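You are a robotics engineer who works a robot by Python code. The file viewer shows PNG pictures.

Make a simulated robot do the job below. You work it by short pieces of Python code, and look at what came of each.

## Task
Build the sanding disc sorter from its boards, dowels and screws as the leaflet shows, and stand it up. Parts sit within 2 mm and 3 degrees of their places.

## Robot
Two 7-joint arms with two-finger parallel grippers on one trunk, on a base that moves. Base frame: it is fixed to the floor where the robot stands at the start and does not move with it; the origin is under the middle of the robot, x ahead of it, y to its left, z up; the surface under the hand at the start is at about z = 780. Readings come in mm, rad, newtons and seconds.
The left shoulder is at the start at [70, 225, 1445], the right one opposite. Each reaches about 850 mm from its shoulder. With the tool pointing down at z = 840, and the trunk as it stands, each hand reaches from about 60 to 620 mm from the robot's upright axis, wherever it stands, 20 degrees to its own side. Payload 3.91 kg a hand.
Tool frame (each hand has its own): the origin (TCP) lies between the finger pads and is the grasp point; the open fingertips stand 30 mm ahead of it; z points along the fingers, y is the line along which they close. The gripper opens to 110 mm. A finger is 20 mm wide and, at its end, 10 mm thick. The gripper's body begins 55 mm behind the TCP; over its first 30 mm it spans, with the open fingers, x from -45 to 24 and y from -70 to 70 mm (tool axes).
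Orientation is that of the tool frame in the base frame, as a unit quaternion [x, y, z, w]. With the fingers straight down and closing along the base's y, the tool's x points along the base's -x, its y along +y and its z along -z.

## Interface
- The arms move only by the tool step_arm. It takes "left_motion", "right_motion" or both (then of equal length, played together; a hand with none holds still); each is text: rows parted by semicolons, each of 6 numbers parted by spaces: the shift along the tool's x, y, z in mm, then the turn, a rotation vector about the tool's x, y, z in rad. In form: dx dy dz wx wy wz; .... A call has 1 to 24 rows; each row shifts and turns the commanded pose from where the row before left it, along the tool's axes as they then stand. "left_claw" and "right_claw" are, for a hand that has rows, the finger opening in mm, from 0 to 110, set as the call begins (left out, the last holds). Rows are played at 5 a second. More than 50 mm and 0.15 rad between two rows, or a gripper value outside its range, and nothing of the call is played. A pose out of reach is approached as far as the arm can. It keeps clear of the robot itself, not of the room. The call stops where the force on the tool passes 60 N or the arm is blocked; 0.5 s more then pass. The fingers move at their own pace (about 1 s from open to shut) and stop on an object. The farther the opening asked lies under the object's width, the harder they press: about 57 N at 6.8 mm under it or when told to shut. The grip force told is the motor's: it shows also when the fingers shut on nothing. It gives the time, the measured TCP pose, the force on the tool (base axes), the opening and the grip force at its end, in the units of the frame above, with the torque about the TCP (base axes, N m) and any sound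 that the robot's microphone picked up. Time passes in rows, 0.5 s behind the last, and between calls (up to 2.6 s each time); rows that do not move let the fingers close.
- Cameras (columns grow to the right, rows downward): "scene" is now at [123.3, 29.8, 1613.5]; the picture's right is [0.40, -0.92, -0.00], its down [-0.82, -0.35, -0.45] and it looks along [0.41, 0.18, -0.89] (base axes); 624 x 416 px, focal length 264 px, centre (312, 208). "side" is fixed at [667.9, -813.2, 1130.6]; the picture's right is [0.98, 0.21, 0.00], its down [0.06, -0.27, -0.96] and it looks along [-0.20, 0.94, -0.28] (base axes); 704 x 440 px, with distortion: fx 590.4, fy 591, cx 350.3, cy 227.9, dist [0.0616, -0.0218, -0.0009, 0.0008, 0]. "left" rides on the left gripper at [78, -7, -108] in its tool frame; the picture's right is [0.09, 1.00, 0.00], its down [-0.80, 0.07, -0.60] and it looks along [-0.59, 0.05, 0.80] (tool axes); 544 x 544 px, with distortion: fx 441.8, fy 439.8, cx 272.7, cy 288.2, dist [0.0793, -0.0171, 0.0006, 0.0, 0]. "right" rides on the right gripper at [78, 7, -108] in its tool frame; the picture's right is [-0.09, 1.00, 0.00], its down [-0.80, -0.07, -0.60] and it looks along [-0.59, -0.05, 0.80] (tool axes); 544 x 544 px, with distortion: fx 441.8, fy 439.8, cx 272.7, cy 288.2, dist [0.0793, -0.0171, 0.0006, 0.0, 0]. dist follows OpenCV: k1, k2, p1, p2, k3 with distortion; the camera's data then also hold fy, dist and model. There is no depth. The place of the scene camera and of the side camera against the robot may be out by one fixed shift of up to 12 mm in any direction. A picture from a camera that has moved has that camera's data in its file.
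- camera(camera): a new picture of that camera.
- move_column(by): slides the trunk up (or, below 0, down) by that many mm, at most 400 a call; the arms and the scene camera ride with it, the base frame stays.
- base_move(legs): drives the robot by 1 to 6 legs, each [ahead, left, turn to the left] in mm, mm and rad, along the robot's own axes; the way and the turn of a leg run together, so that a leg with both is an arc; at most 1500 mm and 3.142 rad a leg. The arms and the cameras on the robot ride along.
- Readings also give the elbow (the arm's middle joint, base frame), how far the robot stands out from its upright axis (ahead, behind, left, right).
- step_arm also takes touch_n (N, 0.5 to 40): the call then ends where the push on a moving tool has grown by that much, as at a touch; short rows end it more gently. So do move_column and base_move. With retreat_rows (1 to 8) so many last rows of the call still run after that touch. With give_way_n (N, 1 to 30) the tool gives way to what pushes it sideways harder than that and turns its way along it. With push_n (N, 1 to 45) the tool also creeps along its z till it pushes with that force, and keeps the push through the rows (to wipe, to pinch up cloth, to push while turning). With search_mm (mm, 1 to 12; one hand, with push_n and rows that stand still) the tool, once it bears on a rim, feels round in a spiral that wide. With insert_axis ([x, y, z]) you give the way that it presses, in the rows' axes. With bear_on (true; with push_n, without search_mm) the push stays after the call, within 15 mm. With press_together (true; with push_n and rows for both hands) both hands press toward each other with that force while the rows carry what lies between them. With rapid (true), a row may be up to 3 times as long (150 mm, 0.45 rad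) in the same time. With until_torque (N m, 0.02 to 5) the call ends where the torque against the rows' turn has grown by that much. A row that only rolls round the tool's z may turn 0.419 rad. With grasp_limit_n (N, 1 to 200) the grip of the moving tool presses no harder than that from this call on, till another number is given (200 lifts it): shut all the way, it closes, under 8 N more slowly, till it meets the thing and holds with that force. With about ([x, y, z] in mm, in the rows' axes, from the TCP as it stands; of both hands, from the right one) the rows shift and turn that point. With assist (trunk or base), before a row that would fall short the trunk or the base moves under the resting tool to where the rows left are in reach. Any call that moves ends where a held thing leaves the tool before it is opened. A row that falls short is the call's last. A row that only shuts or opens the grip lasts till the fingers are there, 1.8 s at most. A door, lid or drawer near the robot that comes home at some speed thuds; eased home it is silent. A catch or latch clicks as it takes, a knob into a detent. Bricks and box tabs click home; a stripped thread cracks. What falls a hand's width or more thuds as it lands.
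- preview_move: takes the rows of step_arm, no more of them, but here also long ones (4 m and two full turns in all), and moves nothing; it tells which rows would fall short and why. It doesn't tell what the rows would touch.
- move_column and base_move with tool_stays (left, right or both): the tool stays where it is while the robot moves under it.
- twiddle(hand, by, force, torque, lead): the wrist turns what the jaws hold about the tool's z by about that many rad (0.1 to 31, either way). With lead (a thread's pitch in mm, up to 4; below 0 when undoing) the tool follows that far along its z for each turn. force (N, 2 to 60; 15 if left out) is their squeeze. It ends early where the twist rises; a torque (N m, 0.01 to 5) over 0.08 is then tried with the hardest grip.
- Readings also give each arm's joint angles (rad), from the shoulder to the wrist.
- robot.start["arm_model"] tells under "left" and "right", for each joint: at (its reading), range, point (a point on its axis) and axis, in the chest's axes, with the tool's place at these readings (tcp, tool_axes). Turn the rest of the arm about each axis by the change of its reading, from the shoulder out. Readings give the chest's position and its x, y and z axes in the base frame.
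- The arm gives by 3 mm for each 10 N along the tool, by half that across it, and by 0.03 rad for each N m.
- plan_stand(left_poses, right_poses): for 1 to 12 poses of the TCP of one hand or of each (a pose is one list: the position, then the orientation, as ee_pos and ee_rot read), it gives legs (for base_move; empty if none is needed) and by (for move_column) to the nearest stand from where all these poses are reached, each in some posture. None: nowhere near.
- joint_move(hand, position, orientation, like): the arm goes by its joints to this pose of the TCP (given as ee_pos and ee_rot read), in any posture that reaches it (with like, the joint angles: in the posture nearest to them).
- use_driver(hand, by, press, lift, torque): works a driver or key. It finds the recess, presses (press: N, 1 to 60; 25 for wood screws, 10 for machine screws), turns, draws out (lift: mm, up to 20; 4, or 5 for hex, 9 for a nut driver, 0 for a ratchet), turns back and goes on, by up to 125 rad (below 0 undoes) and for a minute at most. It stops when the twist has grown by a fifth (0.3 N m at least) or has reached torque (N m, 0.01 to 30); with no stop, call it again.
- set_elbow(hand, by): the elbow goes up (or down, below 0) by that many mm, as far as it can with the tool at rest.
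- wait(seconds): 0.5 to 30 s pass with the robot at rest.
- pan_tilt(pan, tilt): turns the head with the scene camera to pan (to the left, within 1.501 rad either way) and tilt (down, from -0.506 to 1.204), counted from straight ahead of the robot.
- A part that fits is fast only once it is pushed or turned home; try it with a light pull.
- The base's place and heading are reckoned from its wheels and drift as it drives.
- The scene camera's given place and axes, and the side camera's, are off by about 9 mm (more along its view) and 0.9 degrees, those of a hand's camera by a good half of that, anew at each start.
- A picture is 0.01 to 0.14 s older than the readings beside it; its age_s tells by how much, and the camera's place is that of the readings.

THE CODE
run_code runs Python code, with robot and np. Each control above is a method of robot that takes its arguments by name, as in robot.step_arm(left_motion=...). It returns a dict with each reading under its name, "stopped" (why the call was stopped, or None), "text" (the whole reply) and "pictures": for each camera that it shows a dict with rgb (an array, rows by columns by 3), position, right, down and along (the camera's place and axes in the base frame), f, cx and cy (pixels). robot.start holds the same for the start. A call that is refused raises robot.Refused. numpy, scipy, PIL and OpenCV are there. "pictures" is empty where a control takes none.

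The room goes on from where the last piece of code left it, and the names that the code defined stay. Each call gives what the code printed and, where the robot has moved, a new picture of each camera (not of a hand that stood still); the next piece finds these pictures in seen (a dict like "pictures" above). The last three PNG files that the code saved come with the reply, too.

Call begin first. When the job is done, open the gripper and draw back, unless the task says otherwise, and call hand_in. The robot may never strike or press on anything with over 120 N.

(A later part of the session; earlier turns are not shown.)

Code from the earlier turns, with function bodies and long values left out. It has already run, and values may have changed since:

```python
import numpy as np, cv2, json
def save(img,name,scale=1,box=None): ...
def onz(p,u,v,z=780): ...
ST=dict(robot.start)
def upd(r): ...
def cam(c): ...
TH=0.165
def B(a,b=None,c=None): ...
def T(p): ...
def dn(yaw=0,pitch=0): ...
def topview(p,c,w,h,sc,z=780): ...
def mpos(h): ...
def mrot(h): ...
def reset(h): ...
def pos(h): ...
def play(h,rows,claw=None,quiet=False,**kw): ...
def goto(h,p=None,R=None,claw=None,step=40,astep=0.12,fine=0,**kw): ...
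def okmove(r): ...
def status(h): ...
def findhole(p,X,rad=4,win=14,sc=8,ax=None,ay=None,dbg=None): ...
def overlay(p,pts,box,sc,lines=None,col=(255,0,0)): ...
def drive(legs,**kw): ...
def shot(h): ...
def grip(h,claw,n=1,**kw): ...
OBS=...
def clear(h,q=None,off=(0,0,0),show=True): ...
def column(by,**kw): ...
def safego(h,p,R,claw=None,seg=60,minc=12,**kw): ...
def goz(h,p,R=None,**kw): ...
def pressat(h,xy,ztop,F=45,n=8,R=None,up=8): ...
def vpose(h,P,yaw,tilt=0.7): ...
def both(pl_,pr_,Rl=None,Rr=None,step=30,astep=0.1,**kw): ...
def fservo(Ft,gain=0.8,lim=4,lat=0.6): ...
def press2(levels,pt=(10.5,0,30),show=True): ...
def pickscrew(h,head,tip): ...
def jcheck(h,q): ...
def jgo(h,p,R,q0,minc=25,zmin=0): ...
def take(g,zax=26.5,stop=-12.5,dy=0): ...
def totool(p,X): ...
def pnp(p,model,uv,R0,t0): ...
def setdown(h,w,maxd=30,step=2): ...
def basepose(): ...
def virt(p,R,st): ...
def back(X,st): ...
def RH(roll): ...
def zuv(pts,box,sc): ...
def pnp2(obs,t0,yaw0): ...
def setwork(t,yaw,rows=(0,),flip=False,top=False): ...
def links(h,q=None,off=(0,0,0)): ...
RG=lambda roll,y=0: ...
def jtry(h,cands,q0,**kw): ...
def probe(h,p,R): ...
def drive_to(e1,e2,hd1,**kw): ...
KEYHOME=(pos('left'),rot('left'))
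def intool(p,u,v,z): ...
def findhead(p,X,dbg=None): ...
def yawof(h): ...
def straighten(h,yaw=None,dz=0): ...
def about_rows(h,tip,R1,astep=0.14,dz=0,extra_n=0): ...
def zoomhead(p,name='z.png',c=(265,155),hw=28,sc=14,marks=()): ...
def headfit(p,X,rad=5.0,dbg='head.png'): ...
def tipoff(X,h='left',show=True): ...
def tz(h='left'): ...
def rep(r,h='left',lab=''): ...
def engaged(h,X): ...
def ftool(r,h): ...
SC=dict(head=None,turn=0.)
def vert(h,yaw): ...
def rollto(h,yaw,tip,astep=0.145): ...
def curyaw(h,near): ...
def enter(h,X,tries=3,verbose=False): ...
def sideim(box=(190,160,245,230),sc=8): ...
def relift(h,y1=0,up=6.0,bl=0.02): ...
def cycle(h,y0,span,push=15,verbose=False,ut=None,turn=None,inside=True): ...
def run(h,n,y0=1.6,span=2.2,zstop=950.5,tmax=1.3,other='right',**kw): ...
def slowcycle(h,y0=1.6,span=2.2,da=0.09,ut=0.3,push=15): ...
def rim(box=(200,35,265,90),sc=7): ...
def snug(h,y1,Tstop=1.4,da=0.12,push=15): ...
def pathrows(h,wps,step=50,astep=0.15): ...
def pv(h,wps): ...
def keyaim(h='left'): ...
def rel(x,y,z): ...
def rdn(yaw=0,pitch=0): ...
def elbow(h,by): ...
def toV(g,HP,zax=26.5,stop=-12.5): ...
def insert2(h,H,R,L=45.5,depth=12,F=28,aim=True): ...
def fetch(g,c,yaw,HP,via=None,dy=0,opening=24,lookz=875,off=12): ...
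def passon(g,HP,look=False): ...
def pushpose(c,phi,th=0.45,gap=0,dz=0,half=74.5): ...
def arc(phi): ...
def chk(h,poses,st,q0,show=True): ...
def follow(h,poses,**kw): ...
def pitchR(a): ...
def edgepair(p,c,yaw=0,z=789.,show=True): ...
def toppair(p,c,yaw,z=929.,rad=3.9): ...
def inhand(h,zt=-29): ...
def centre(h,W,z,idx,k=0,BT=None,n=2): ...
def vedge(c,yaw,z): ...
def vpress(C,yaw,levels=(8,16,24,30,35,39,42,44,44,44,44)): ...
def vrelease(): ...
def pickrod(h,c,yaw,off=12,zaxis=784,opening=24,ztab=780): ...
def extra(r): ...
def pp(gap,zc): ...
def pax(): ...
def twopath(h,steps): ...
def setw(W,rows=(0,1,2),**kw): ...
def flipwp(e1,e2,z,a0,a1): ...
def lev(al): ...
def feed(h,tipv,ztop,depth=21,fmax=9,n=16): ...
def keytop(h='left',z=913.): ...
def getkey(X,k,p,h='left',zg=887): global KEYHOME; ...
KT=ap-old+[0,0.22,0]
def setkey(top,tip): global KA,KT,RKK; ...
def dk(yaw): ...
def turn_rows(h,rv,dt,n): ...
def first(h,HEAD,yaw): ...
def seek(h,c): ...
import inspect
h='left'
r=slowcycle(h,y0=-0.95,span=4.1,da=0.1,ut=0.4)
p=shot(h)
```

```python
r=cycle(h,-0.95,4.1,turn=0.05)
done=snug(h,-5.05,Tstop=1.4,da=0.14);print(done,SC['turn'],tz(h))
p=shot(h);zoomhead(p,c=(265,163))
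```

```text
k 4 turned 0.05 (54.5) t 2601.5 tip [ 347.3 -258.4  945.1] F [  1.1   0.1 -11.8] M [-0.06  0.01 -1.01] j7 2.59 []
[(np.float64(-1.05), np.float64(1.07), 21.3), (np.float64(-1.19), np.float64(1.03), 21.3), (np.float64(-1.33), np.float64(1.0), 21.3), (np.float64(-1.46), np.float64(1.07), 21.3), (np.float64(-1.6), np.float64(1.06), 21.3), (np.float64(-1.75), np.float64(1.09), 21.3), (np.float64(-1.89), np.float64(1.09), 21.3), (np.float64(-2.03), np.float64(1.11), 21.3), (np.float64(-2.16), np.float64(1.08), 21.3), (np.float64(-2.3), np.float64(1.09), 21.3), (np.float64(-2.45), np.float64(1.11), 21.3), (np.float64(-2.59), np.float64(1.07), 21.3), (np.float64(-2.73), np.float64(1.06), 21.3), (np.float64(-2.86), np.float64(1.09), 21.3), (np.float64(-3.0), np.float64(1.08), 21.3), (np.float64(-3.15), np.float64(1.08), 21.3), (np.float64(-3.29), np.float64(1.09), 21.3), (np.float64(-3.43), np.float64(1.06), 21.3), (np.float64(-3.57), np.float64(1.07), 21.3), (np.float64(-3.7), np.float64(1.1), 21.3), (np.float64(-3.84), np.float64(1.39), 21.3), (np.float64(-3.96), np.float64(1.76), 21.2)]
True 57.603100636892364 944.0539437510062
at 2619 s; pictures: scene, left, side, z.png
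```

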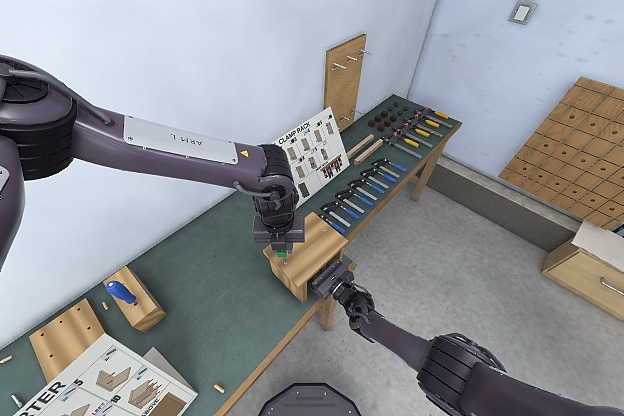

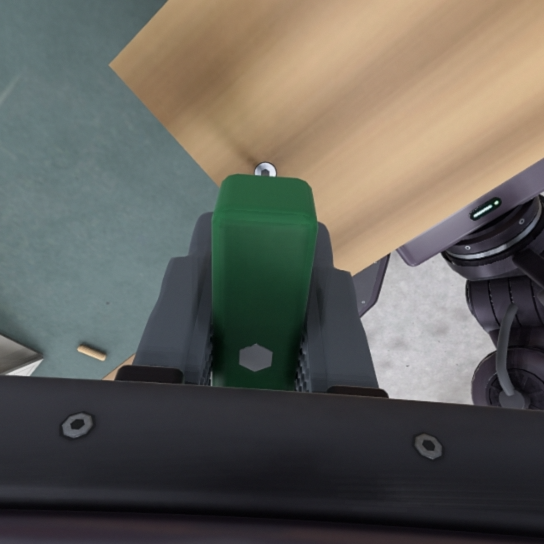

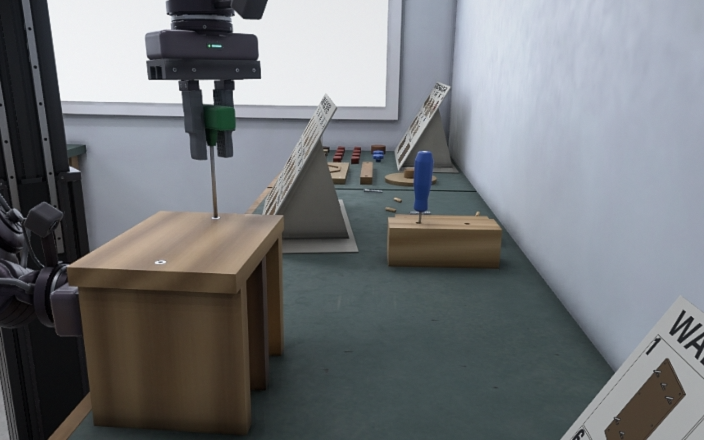

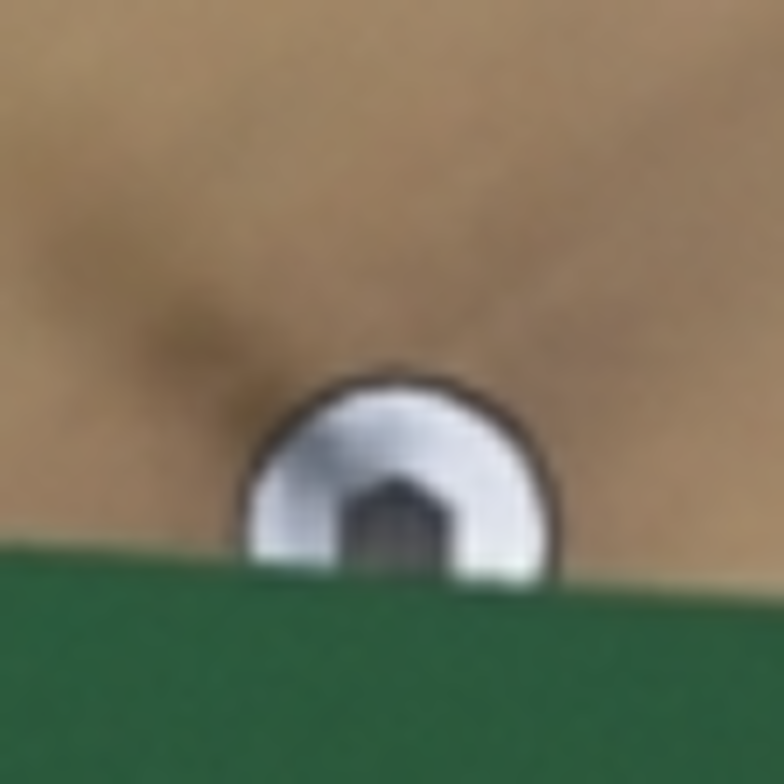

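```python
relift(h,0,up=8);r=goz(h,pos(h)[2]+60) if False else play(h,[[0,0,-20,0,0,0]]*3);reset(h)
reset('right');r=play('right',[[0]*6]*4,claw=26);reset('right')
status('left');status('right')
```

```text
left T [ 343.88 -256.26 1115.  ] q [1.836, 0.321, -2.128, 1.714, -1.063, 0.147, -0.213] elb [ 435.   -7. 1508.] F [-0.4 -0.3 -1.2] M [-0.02  0.02  0.03] gap 21.2 56.9
right T [ 324.05 -336.39  882.6 ] q [0.361, 0.026, -1.025, 0.387, 0.325, 0.958, -2.555] elb [ -60. -244. 1165.] F [-0.4  0.2  0. ] M [-0.    0.03 -0.01] gap 25.7 0.0
at 2623 s; pictures: scene, right, left, side
```

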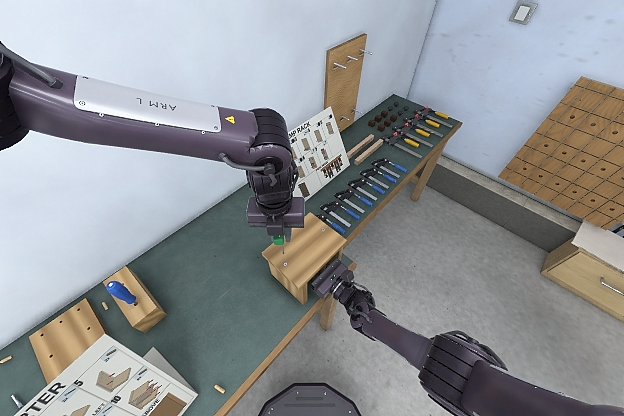

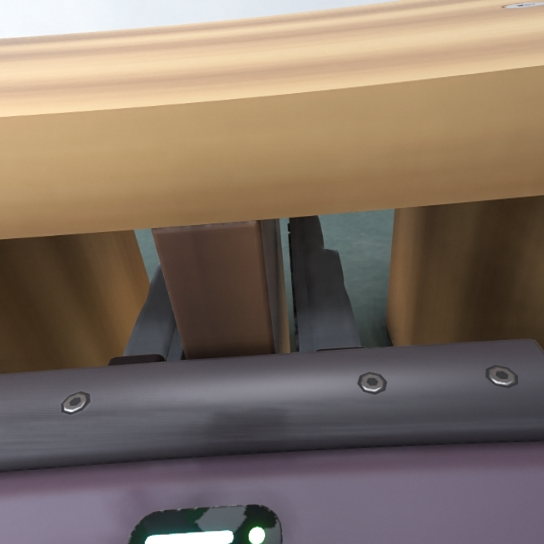

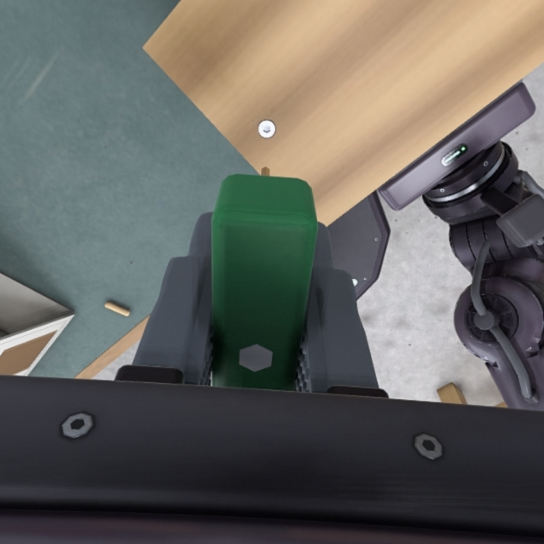

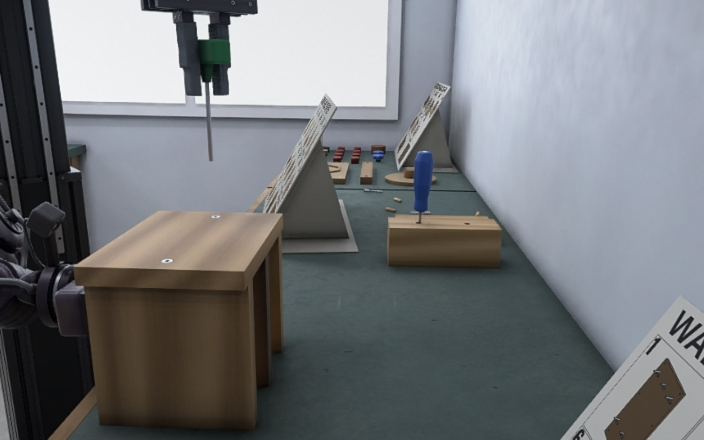

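```python
h='left'
print(SC['yaw'],curyaw(h,SC['yaw']))
ok=safego(h,B(400,-150,1200),dk(-3.2));status(h)
ok=safego(h,B(420,-20,1220),dk(-2.6));status(h);clear(h)
g='right'
wk=OBS.pop('work')
poses=[(B(324,-336,943),RH(np.pi))]+[(B(292,-320,943),RH(a)) for a in np.linspace(np.pi,0,7)]+[(B(290,-320,845),RH(0))]
print(pv(g,poses))
c_,hd_=basepose();print(c_,hd_)
o=chk(g,poses,(c_[0],c_[1],hd_,0),ST['right_joint angles'])
```

```text
-3.958213308828564 -3.9665326195445716
left T [ 399.83 -149.63 1200.  ] q [2.042, 0.747, -2.065, 2.035, -1.286, 0.199, 0.419] elb [ 464.  121. 1540.] F [-0.3 -0.2 -1.8] M [-0.06 -0.01  0.  ] gap 21.1 56.7
left T [ 420.18  -20.04 1219.97] q [2.302, 1.21, -2.222, 2.314, -1.463, 0.183, 0.815] elb [ 447.  261. 1517.] F [ 0.  -0.9 -0.1] M [ 0.01 -0.02  0.  ] gap 21.1 57.1
left clear [(198, 'finger', 'leaf'), (215, 'finger', 'leaf'), (249, 'body', 'leaf')]
right hand would fall short: row 9 (row 9: the arm is stretched; short by 4.0 mm and 0.0 rad; the last pose is in reach with the trunk moved by -100.0 mm; with assist the robot looks for a place from which the rows are in reach)
[-32.69  37.48] -0.8150000000000001
   [ 324. -336.  943.] [ 0.29  0.32 -1.09  0.98  0.3   0.61 -2.55] 0 0.0 (275, 'finger', 'nleaf')
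   [ 292. -320.  943.] [ 0.21  0.4  -1.1   1.11  0.34  0.6  -2.57] 0 0.0 (308, 'finger', 'nleaf')
   [ 292. -320.  943.] [ 0.15  0.37 -0.96  1.12  0.18  0.62 -2.18] 0 0.0 (306, 'finger', 'nleaf')
   [ 292. -320.  943.] [ 0.09  0.34 -0.81  1.13  0.01  0.62 -1.79] 0 0.0 (306, 'finger', 'nleaf')
   [ 292. -320.  943.] [ 0.05  0.29 -0.67  1.12 -0.16  0.62 -1.41] 0 0.0 (310, 'finger', 'nleaf')
   [ 292. -320.  943.] [ 0.02  0.23 -0.53  1.11 -0.33  0.6  -1.03] 0 0.0 (315, 'finger', 'nleaf')
   [ 292. -320.  943.] [-0.    0.16 -0.39  1.08 -0.5   0.56 -0.64] 0 0.0 (313, 'finger', 'nleaf')
   [ 292. -320.  943.] [-0.01  0.09 -0.25  1.05 -0.65  0.51 -0.25] 0 0.0 (308, 'finger', 'nleaf')
   [ 290. -320.  845.] [ 0.39 -0.05 -0.83  0.13 -0.03  1.12  0.22] 3 0.01 (279, 'finger', 'nleaf')
at 2631 s; pictures: scene, left, side
```

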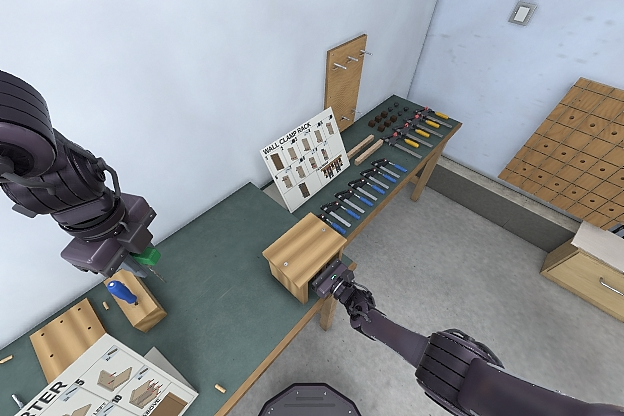

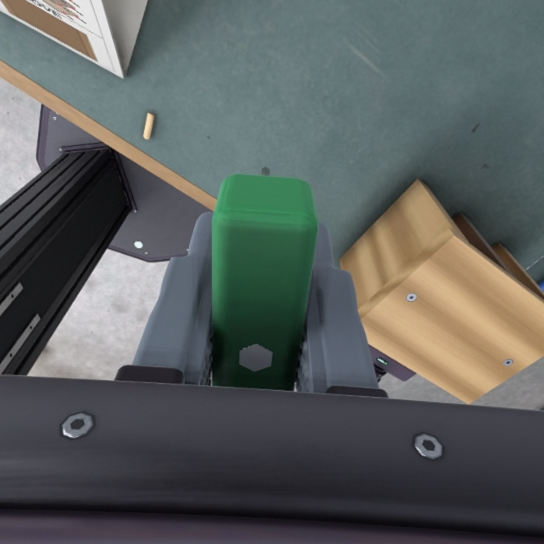

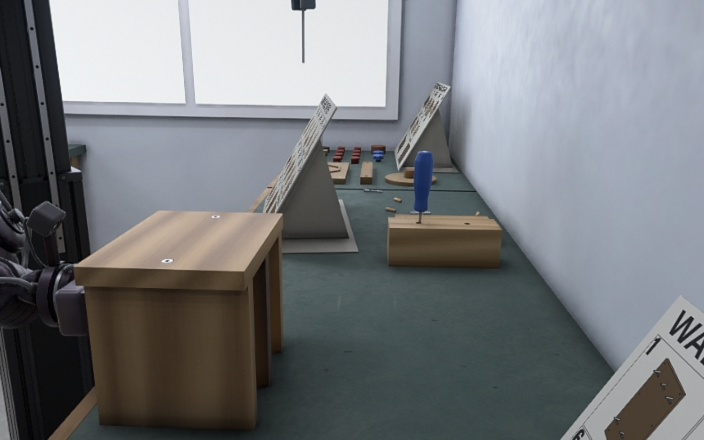

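```python
p=shot('left')
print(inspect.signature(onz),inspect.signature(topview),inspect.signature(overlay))
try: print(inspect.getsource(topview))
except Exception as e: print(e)
im=p['rgb'].astype(float)
for u in (20,60,100,140,180):
    col=im[:,u];g_=col[:,1]-col[:,0]
    v0=int(60+u*0.65)
    seg=g_[v0-15:v0+25]
    k=np.argmax(seg[:-2]-seg[2:])+1+v0-15
    print(u,k,T(onz(p,u,k,780)).round(1))
```

```text
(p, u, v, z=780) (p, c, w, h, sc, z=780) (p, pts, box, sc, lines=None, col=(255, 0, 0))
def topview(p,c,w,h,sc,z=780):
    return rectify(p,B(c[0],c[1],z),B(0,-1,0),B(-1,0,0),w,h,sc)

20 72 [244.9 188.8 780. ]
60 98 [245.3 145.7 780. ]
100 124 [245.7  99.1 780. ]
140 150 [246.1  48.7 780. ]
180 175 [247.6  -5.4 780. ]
at 2631 s; pictures: none, as the robot has not moved
```

```python
tv=topview(p,(260,50),300,120,3);save(tv,'tv.png')
print(tv.shape)
tv2=topview(p,(347,-337),300,240,2.5,z=947.4);save(tv2,'tv2.png')
```

```text
(360, 900, 3)
at 2631 s; pictures: tv.png, tv2.png
```

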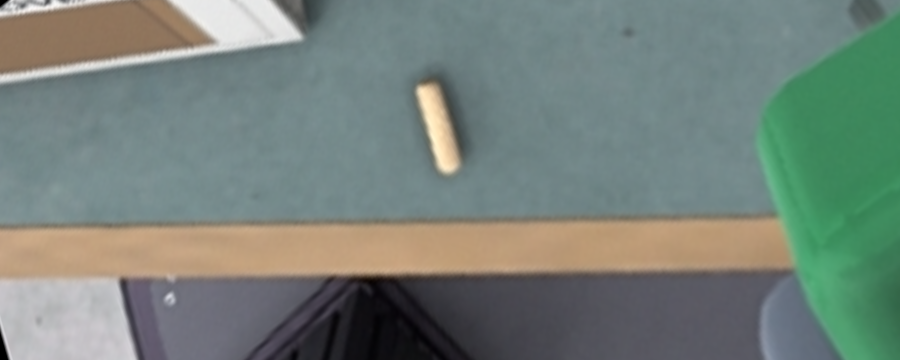

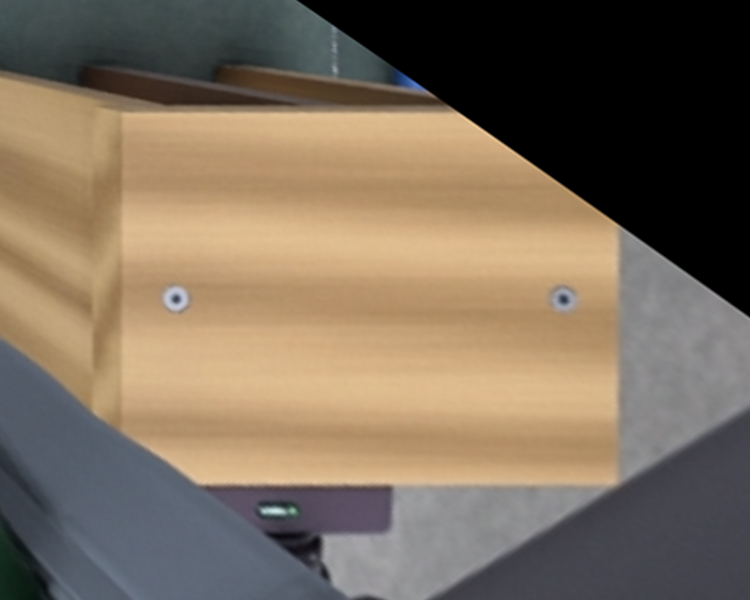

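```python
g='right'
r=grip(g,0,4);reset(g)
p0=pos(g).copy()
r=goto(g,np.r_[p0[:2],900],RH(np.pi),step=4);status(g)
assert okmove(r)
r=goto(g,B(292,-320,945),RH(np.pi),step=10);status(g)
assert okmove(r)
r=goto(g,B(292,-320,945),RH(np.pi/2),astep=0.06);status(g)
assert okmove(r)
save(cam('side'),'s1.png')
r=goto(g,B(292,-320,945),RH(0),astep=0.06);status(g)
```

```text
right T [ 323.8  -335.14  900.15] q [0.321, 0.182, -1.127, 0.684, 0.387, 0.761, -2.491] elb [-101. -265. 1168.] F [ -0.2  -0.5 -12.5] M [0.02 0.2  0.02] gap 17.8 57.3
right T [ 291.88 -320.32  945.23] q [0.241, 0.431, -1.189, 1.133, 0.424, 0.562, -2.501] elb [-175. -295. 1173.] F [ -0.1   0.1 -13. ] M [-0.    0.27  0.  ] gap 17.8 56.7
right T [ 291.66 -320.39  945.16] q [0.054, 0.323, -0.73, 1.159, -0.073, 0.609, -1.342] elb [-183. -247. 1159.] F [  0.4   0.2 -13.2] M [-0.01  0.25 -0.02] gap 17.8 57.4
right T [ 291.94 -320.49  945.44] q [-0.031, 0.138, -0.321, 1.107, -0.559, 0.527, -0.173] elb [-164. -198. 1147.] F [  0.1   0.5 -12.5] M [-0.01  0.28 -0.03] gap 17.8 57.6
at 2649 s; pictures: scene, right, side, s1.png
```

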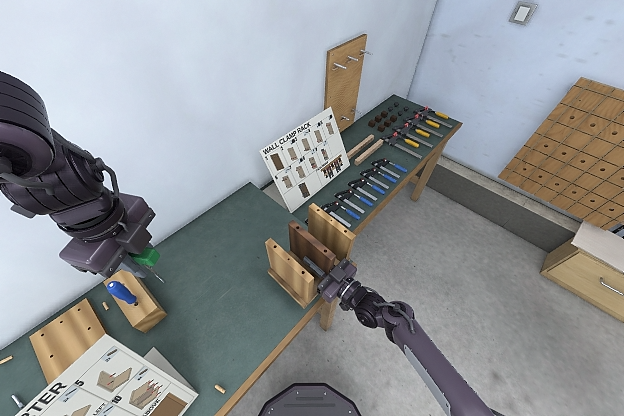

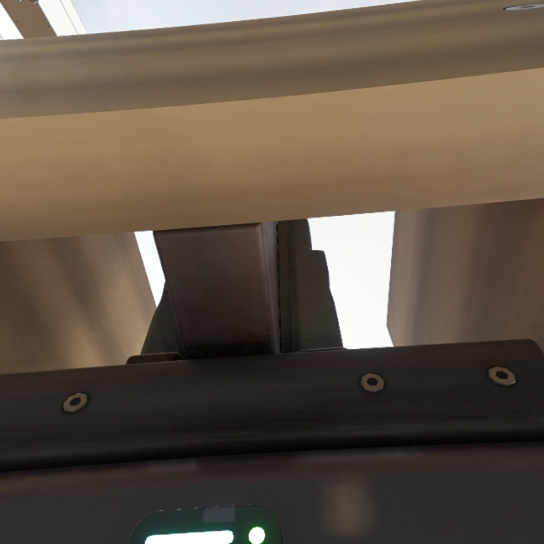

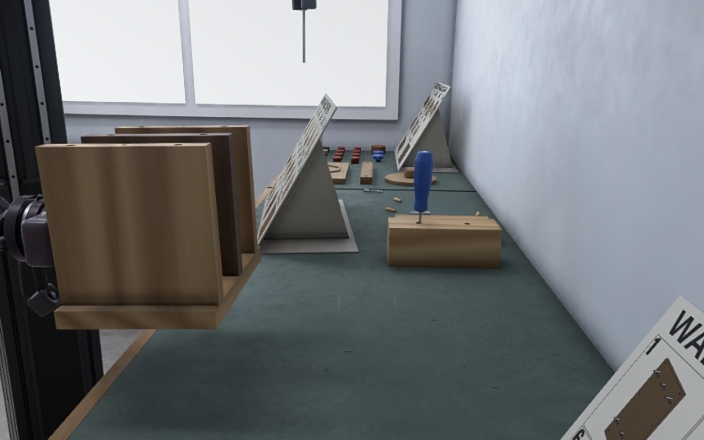

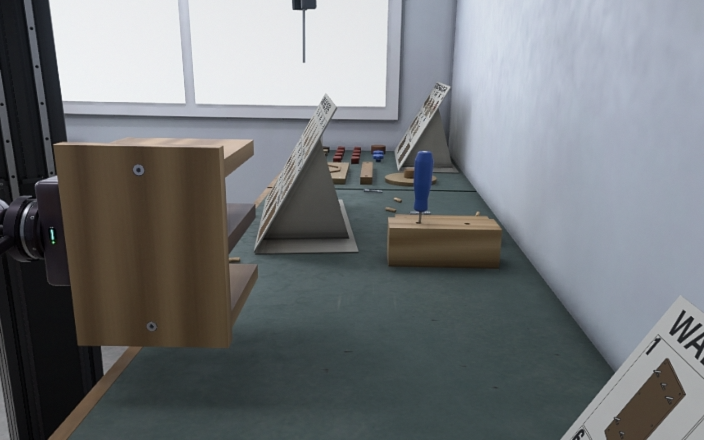

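```python
r=column(-60);reset(g);reset('left');status(g)
r=goto(g,B(291,-320,856),RH(0),step=10);status(g);assert okmove(r)
setdown(g,12.5,maxd=16,step=1.5)
status(g)
```

```text
right T [ 291.72 -319.25  886.8 ] q [-0.035, 0.133, -0.309, 1.107, -0.572, 0.522, -0.185] elb [-165. -196. 1088.] F [  0.2   1.2 -12.7] M [0.01 0.24 0.  ] gap 17.8 57.7
right T [ 291.29 -320.68  855.65] q [0.059, 0.126, -0.365, 0.902, -0.578, 0.642, -0.216] elb [-140. -212. 1089.] F [ -0.5  -0.  -12.5] M [0.   0.27 0.02] gap 17.8 56.8
set down [ 292.45 -320.99  845.9 ] Fz 2.78
right T [ 292.45 -320.99  845.9 ] q [0.089, 0.117, -0.38, 0.845, -0.567, 0.651, -0.222] elb [-136. -221. 1092.] F [1.2 0.9 2.7] M [-0.03  0.96  0.08] gap 17.8 56.4
at 2656 s; pictures: scene, right, left, side
```

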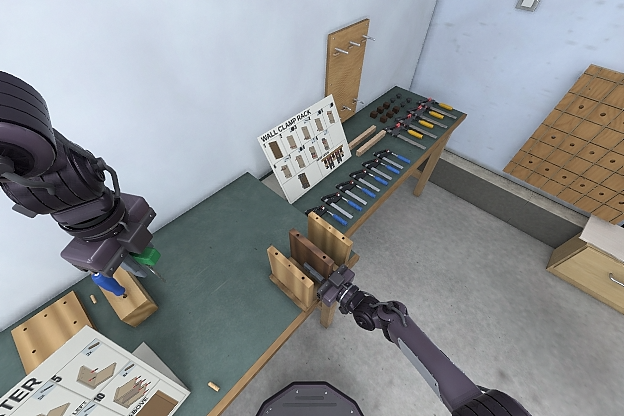

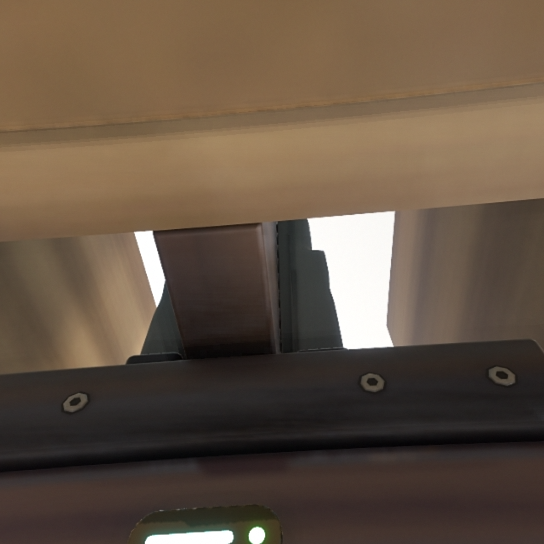

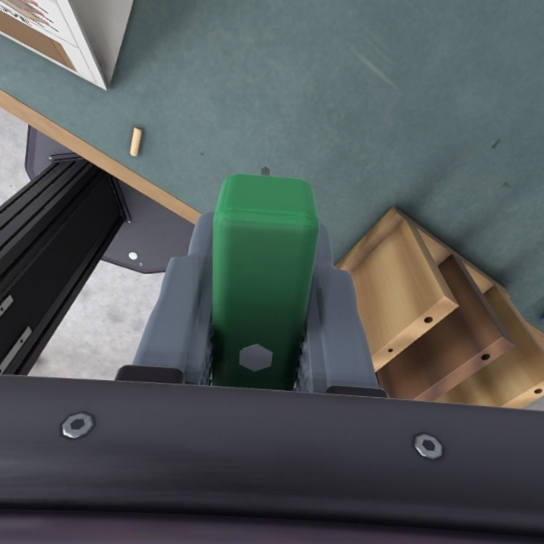

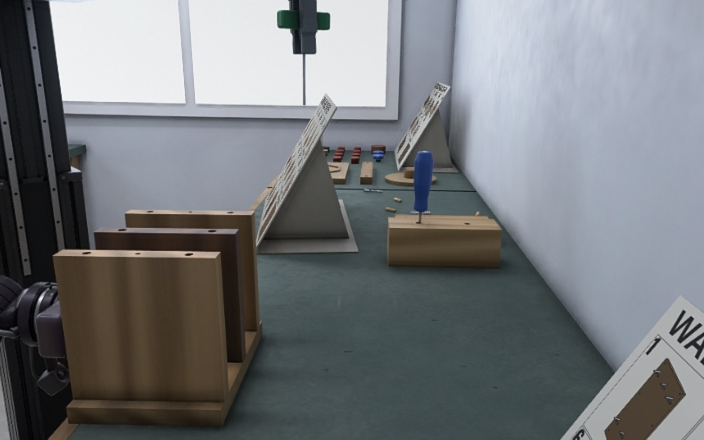

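```python
r=play(g,[[0]*6]*3,claw=16.5)
r=play(g,[[0]*6]*4,claw=40);reset(g);status(g)
print(pv(g,[(B(190,-321,847),RH(0))]))
r=goto(g,B(190,-321,847),RH(0),step=15,touch_n=8) ;status(g);print(extra(r))
```

```text
right T [ 292.22 -321.16  845.8 ] q [0.086, 0.117, -0.379, 0.85, -0.564, 0.646, -0.222] elb [-136. -220. 1092.] F [0.5 0.6 0.2] M [0.   0.02 0.  ] gap 39.8 0.0
every row is in reach
right T [ 188.7  -319.43  841.8 ] q [-0.115, 0.274, -0.325, 1.007, -0.639, 0.787, -0.227] elb [-211. -205. 1093.] F [-0.1  0.7  0.1] M [-0.02  0.02  0.02] gap 39.8 0.1
[]
at 2665 s; pictures: scene, right, side
```

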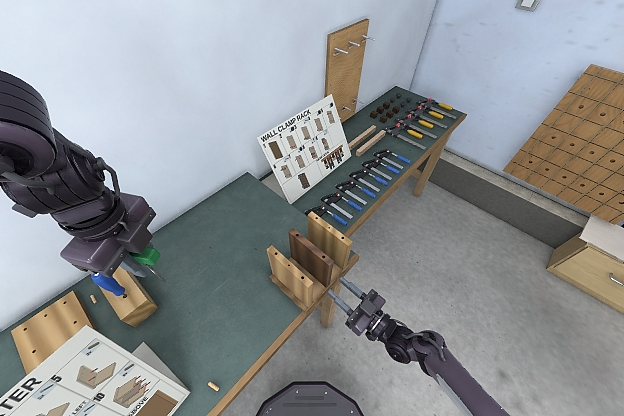

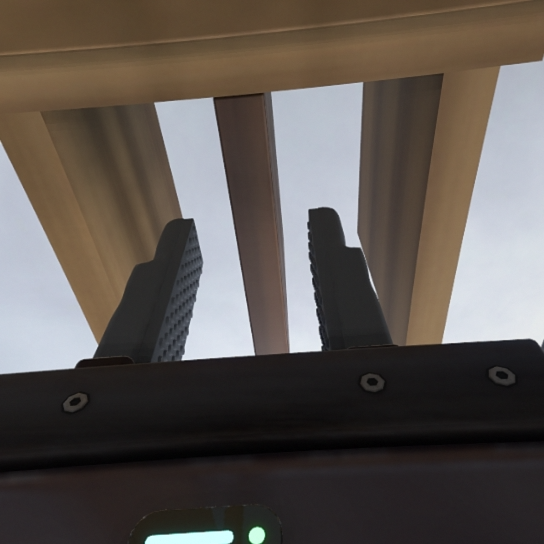

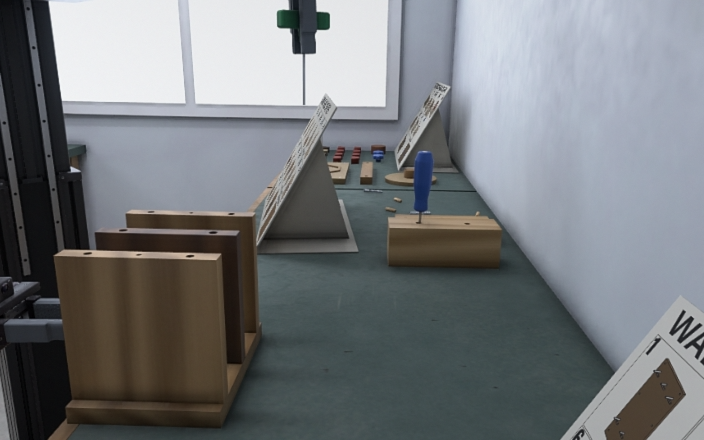

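```python
setwork(B(316,-321+77.1,780),TH,rows=(0,1,2))
print(T(OBS['work'].min(0)),T(OBS['work'].max(0)), OBS['work'].shape, OBS['leaf'].shape, T(OBS['leaf'][0]))
wps=[(B(160,-321,870),RH(0)),(B(160,-321,1000),RH(0)),(B(200,-330,1120),dn(-0.3,0.9))]
print(pv(g,wps))
c_,hd_=basepose();o=chk(g,wps,(c_[0],c_[1],hd_,0),ST['right_joint angles'])
```

```text
[ 209.55 -414.28  780.  ] [ 422.45 -227.72  947.  ] (684, 3) (484, 3) [ 494.11  483.41 1047.  ]
every row is in reach
   [ 160. -321.  870.] [-0.26  0.32 -0.23  1.24 -0.65  0.69 -0.17] 0 0.0 (100, 'finger', 'work')
   [ 160. -321. 1000.] [-0.51  0.34 -0.04  1.82 -0.64  0.4   0.05] 0 0.0 (112, 'finger', 'work')
   [ 200. -330. 1120.] [-0.27  0.12 -0.06  2.38 -0.86 -1.05  0.6 ] 0 0.0 (164, 'finger', 'work')
at 2665 s; pictures: scene, side
```

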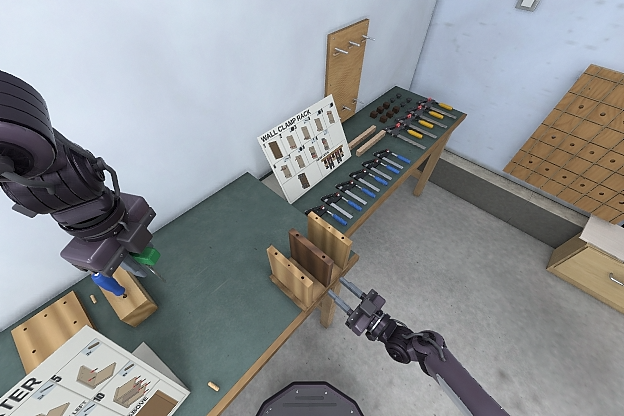

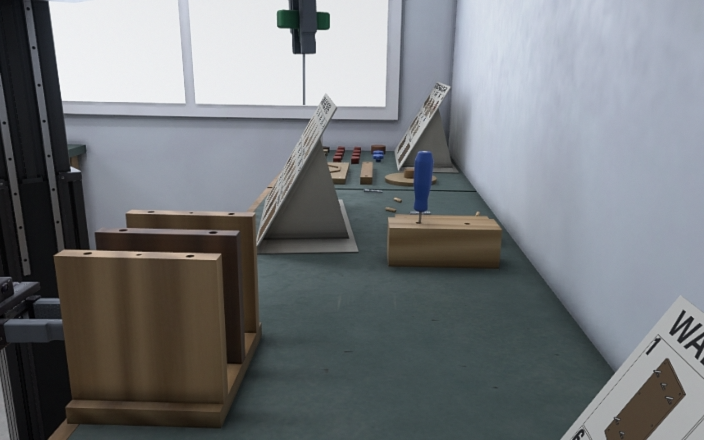

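```python
setwork(np.array([316,-321+77.1,780]),0,rows=(0,1,2))
print(OBS['work'].min(0),OBS['work'].max(0))
assert safego(g,B(160,-321,870),RH(0),minc=5)
r=column(60)
assert safego(g,B(160,-321,1020),RH(0))
status(g);print(ST['trunk travel left (down, up)'])
r=elbow(g,200)
assert safego(g,B(230,-350,1130),dn(-0.3,0.8));status(g)
```

```text
[ 241.5 -419.6  780. ] [ 390.5 -222.4  947. ]
right T [ 160.07 -320.69 1020.  ] q [-0.473, 0.325, -0.07, 1.682, -0.649, 0.468, -0.03] elb [-290. -150. 1181.] F [-0.4 -0.   0.4] M [ 0.01 -0.02  0.02] gap 39.8 0.1
[-940.0, 0.0]
['right hand out of reach, approached as far as the arm can: row 1']
right T [ 159.68 -320.78 1020.3 ] q [0.489, 0.909, -1.841, 1.625, 0.969, 0.351, 0.897] elb [-248. -383. 1265.] F [-0.5 -0.2  0.4] M [ 0.02 -0.01  0.01] gap 39.8 0.1
right T [ 230.2  -350.4  1130.42] q [1.051, 1.009, -1.532, 2.211, -0.473, -0.773, 1.649] elb [-217. -448. 1356.] F [ 0.4 -1.5 -0.5] M [ 0.02  0.01 -0.02] gap 39.8 0.0
at 2675 s; pictures: scene, right, left, side
```

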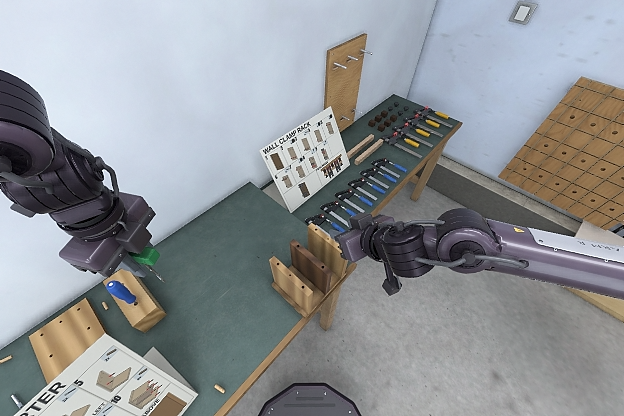

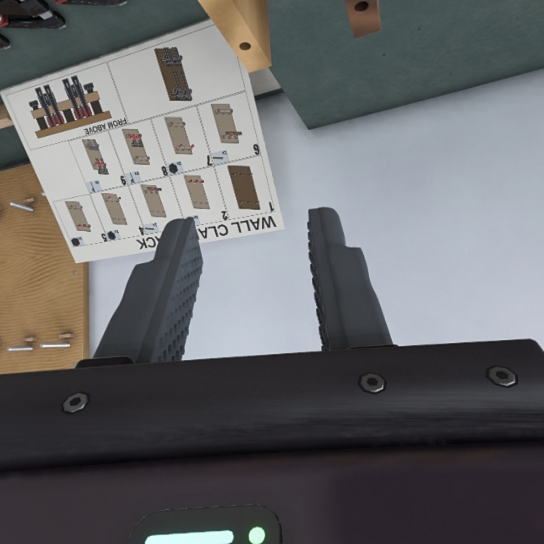

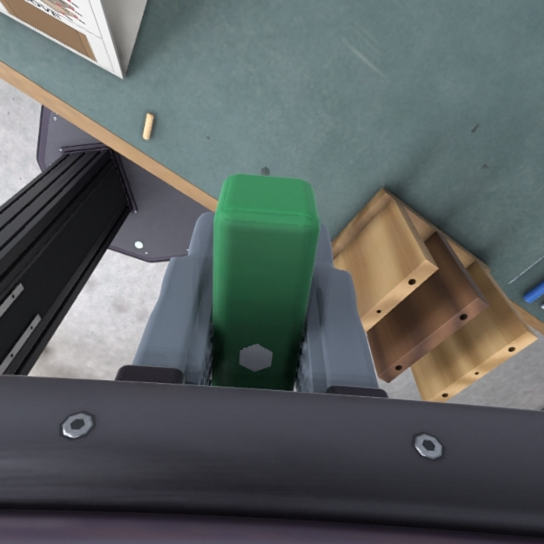

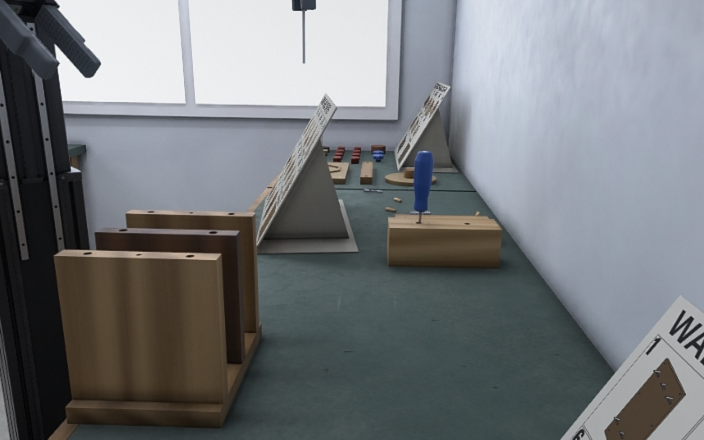

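```python
print(KEYHOME)
print(OBS['blue'].min(0),OBS['blue'].max(0))
Rk=dn(np.pi/2+0.037)
for st in [(50,-100,0,0),(50,-40,0,0),(80,-60,0,0)]:
    print(st);o=chk('left',[(B(560,60,1150),dn(1.0)),(B(693,94,1100),Rk),(B(693,94,990),Rk),(B(693,94,888),Rk)],st,ST['left_joint angles'])
```

```text
(array([665.8, 206. , 888.4]), array([[ 0.19, -0.98, -0.  ],
       [-0.98, -0.19,  0.  ],
       [-0.  , -0.  , -1.  ]]))
[592.15  80.34 880.  ] [622.   109.96 964.  ]
(50, -100, 0, 0)
   [ 560.   60. 1150.] [ 1.46  0.6  -1.55  1.31 -1.47  0.09  3.  ] 40 0.32 (128, 'finger', 'leaf')
   [ 693.   94. 1100.] [ 1.38  0.04 -0.73  0.03 -1.37 -0.83  3.  ] 5 0.03 (31, 'body', 'wall')
   [693.  94. 990.] [ 1.18  0.03 -0.57  0.04 -0.96 -0.91  2.66] 0 0.0 (39, 'body', 'wall')
   [693.  94. 888.] [ 0.93 -0.05 -0.05  0.12 -0.01 -1.01  1.68] 12 0.05 (-22, 'body', 'blue')
(50, -40, 0, 0)
   [ 560.   60. 1150.] [ 1.54  0.34 -1.69  1.07 -1.47  0.24  3.  ] 49 0.36 (124, 'body', 'wall')
   [ 693.   94. 1100.] [ 1.36 -0.05 -0.57  0.03 -1.29 -0.99  3.  ] 5 0.03 (32, 'body', 'wall')
   [693.  94. 990.] [ 1.15 -0.06 -0.48  0.06 -0.85 -1.    2.63] 0 0.0 (38, 'body', 'wall')
   [693.  94. 888.] [ 0.93 -0.13 -0.11  0.12 -0.01 -1.    1.78] 16 0.06 (-25, 'body', 'blue')
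(80, -60, 0, 0)
   [ 560.   60. 1150.] [ 1.3   0.63 -1.36  1.44 -1.47 -0.02  3.  ] 50 0.41 (126, 'finger', 'blue')
   [ 693.   94. 1100.] [ 0.76 -0.16  0.23  1.   -1.05 -1.89  2.57] 0 0.0 (38, 'body', 'wall')
   [693.  94. 990.] [ 0.72  0.01 -0.12  0.77 -0.8  -1.46  2.48] 0 0.0 (38, 'body', 'wall')
   [693.  94. 888.] [ 0.87 -0.07 -0.21  0.21 -0.25 -1.06  2.01] 0 0.0 (-10, 'body', 'blue')
at 2675 s; pictures: none, as the robot has not moved
```

```python
r=drive([[0,0,0.815]])
r=drive_to(95,-30,0)
status('left');status('right');clear('left');clear('right')
r=upd(robot.pan_tilt(pan=0,tilt=0.9))
h='left'
wps=[(B(600,130,1170),dk(-1.57)),(B(690,94,1080),dk(-1.57)),(B(690,94,990),dk(-1.57)),(B(690,94,888),dk(-1.57))]
print(pv(h,wps));c_,hd_=basepose();o=chk(h,wps,(c_[0],c_[1],hd_,0),ST['left_joint angles'])
```

```text
base [-27.92  39.93] hd 0.002 []
base [ 89.12 -27.31] hd -0.002 []
left T [ 444.27  255.9  1219.2 ] q [2.313, 1.213, -2.229, 2.316, -1.466, 0.188, 0.812] elb [ 258.  471. 1517.] F [-0.7 -0.1 -1.3] M [-0.01 -0.04  0.  ] gap 21.0 56.8
right T [ 553.19 -109.75 1132.  ] q [1.052, 1.007, -1.531, 2.211, -0.476, -0.771, 1.651] elb [ 314. -498. 1355.] F [ 0.4 -0.4 -0.4] M [-0.02  0.01  0.04] gap 39.8 0.1
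left clear [(142, 'finger', 'leaf'), (144, 'finger', 'leaf'), (213, 'body', 'leaf')]
right clear [(195, 'cam', 'work'), (216, 'finger', 'blue'), (223, 'finger', 'wall')]
left hand would fall short: row 4 (row 4: joint 3 at its end (1 is at the shoulder); short by 16.0 mm and 0.0 rad; another posture of the arm reaches the last pose; with assist the robot looks for a place from which the rows are in reach)
   [ 600.  130. 1170.] [ 1.91  0.51 -2.09  1.63 -1.23  0.26  1.08] 0 0.0 (131, 'body', 'wall')
   [ 690.   94. 1080.] [ 1.66  0.14 -2.23  1.   -1.08  0.39  0.92] 0 0.0 (41, 'body', 'wall')
   [690.  94. 990.] [ 1.45  0.04 -2.31  0.76 -0.96  0.4   0.89] 0 0.0 (40, 'finger', 'blue')
   [690.  94. 888.] [ 1.1  -0.17 -2.57  0.21 -0.75  0.6   0.92] 6 0.03 (-18, 'body', 'blue')
at 2681 s; pictures: scene, right, left, side
```

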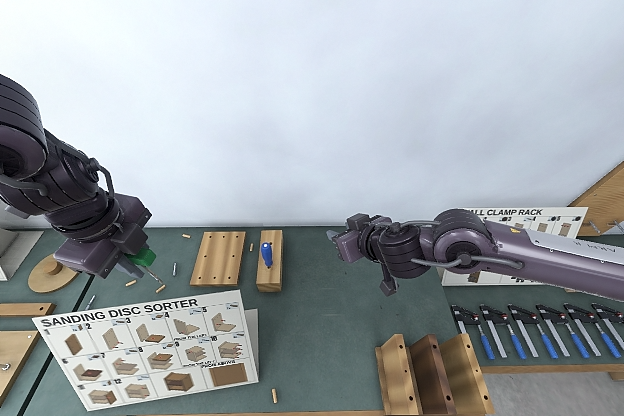

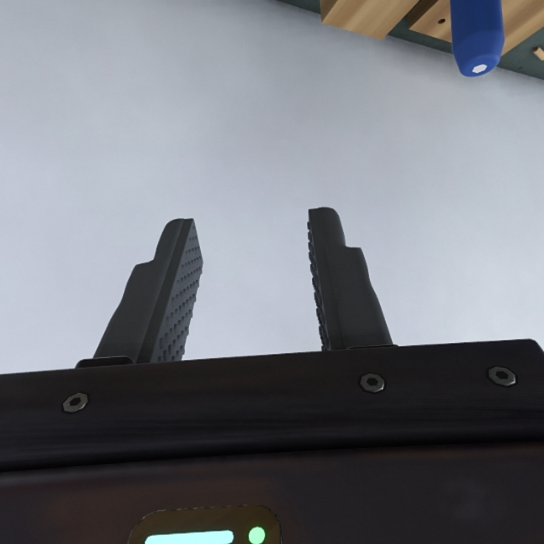

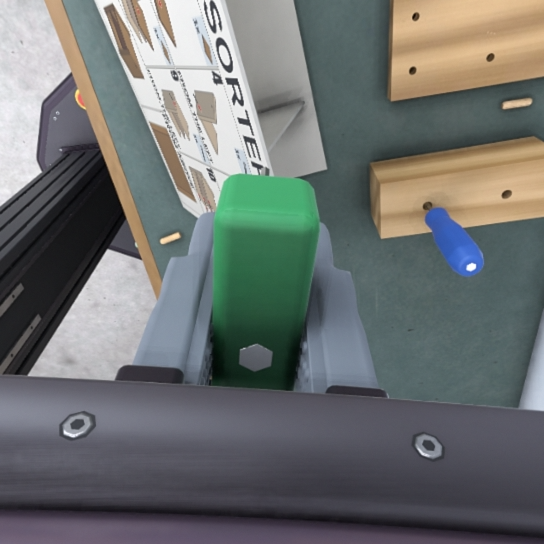

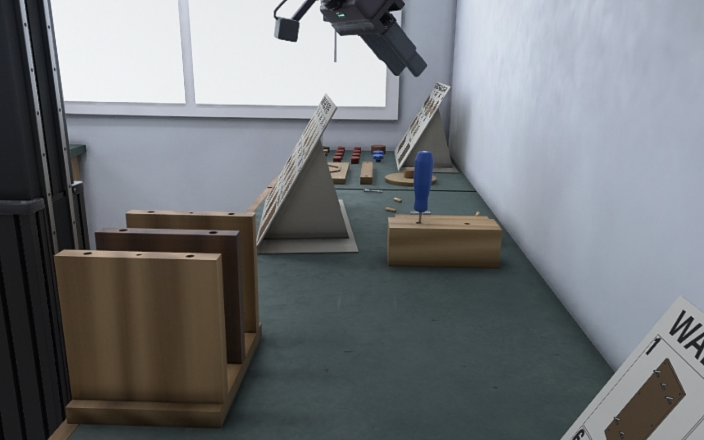

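```python
Rk=dk(-np.pi/2)
assert safego(h,B(600,130,1190),Rk)
assert safego(h,B(686,94,1150),Rk)
r=column(-80);status(h);clear('right')
assert safego(h,B(688,94,1000),Rk)
r=goto(h,B(688,94,1000),Rk,fine=1)
p=shot(h);dbg=[];f=findhole(p,B(690,94,848),5.3,25,dbg=dbg)
print(None if f is None else (T(f[0]),f[1:]),T(p['tp']+p['tR']@KT),T(mpos(h)+mrot(h)@KT))
if dbg: save(dbg[0],'hole.png')
save(topview(p,(660,94),120,200,4,848),'tv.png')
```

```text
left T [ 687.03   93.73 1071.5 ] q [1.829, 0.211, -2.183, 1.154, -1.176, 0.429, 0.948] elb [ 450.  241. 1431.] F [-0.6  0.7 -0.7] M [-0.01  0.   -0.01] gap 21.0 57.4
right clear [(121, 'cam', 'work'), (171, 'neck', 'work'), (173, 'finger', 'blue')]
(array([688.63,  95.45, 848.  ]), (np.float64(5.302171803922283), np.float64(0.08867159963712581))) [688.55  92.75 897.86] [688.49  92.88 897.94]
at 2691 s; pictures: scene, right, left, side, hole.png, tv.png
```

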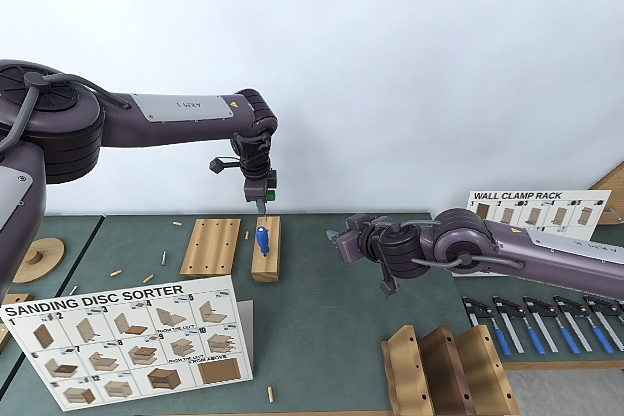

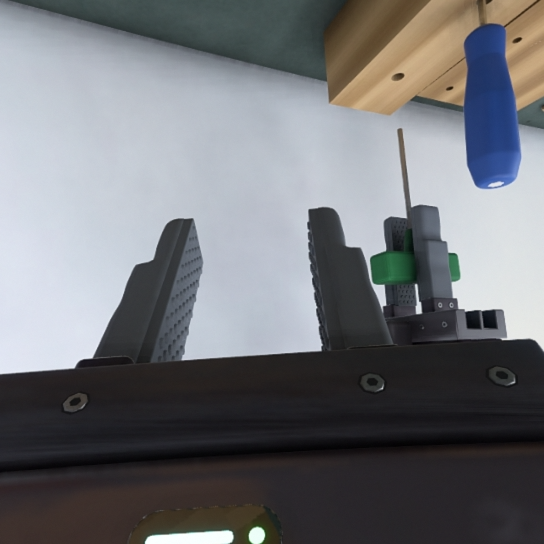

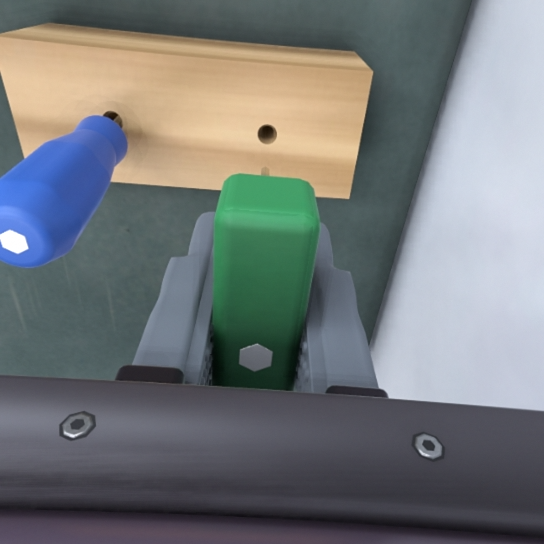

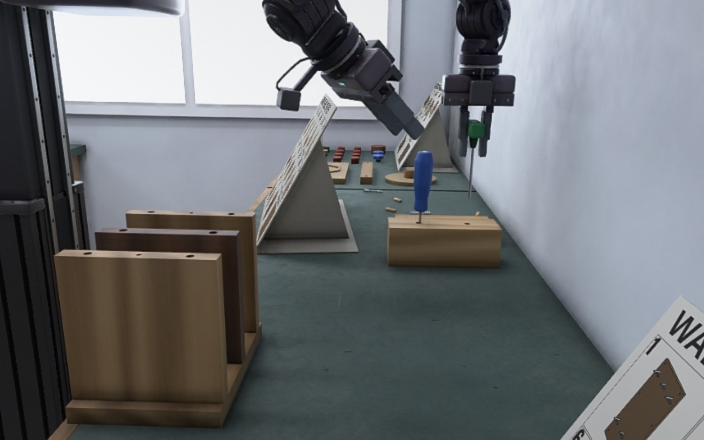

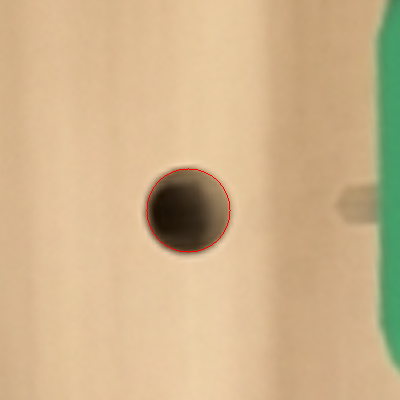

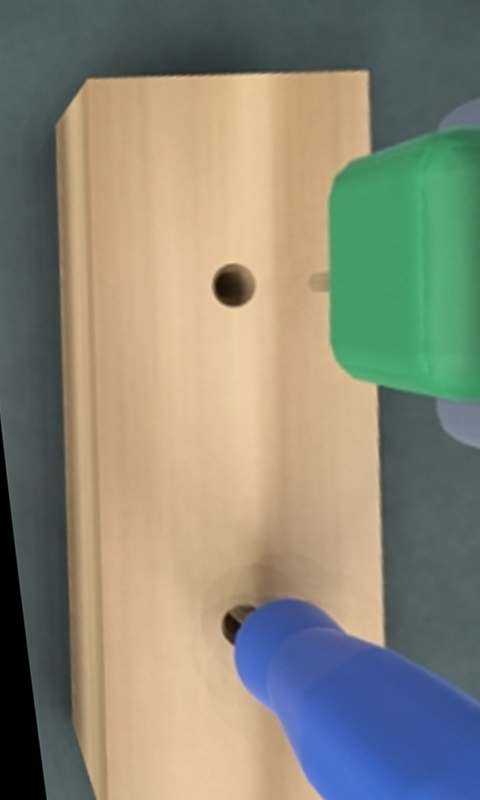

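```python
d=f[0]-(p['tp']+p['tR']@KT);d[2]=0
t=pos(h)+d
r=goto(h,np.r_[t[:2],958],Rk,step=15,fine=1)
p=shot(h);f2=findhole(p,f[0],5.3,14);print(None if f2 is None else T(f2[0]),T(p['tp']+p['tR']@KT))
if f2 is not None:
    d=f2[0]-(p['tp']+p['tR']@KT);d[2]=0;t=pos(h)+d
r=goto(h,np.r_[t[:2],956],Rk,fine=1)
r=goto(h,np.r_[t[:2],893],Rk,step=8,touch_n=4);print(extra(r));status(h)
```

```text
None [686.96  97.01 855.64]
[]
left T [688.42  96.51 892.97] q [1.37, 0.066, -2.175, 0.702, -1.012, 0.283, 0.789] elb [ 451.  199. 1296.] F [-0.1  0.8 -1.8] M [-0.02  0.    0.01] gap 21.0 56.8
at 2698 s; pictures: scene, left, side
```

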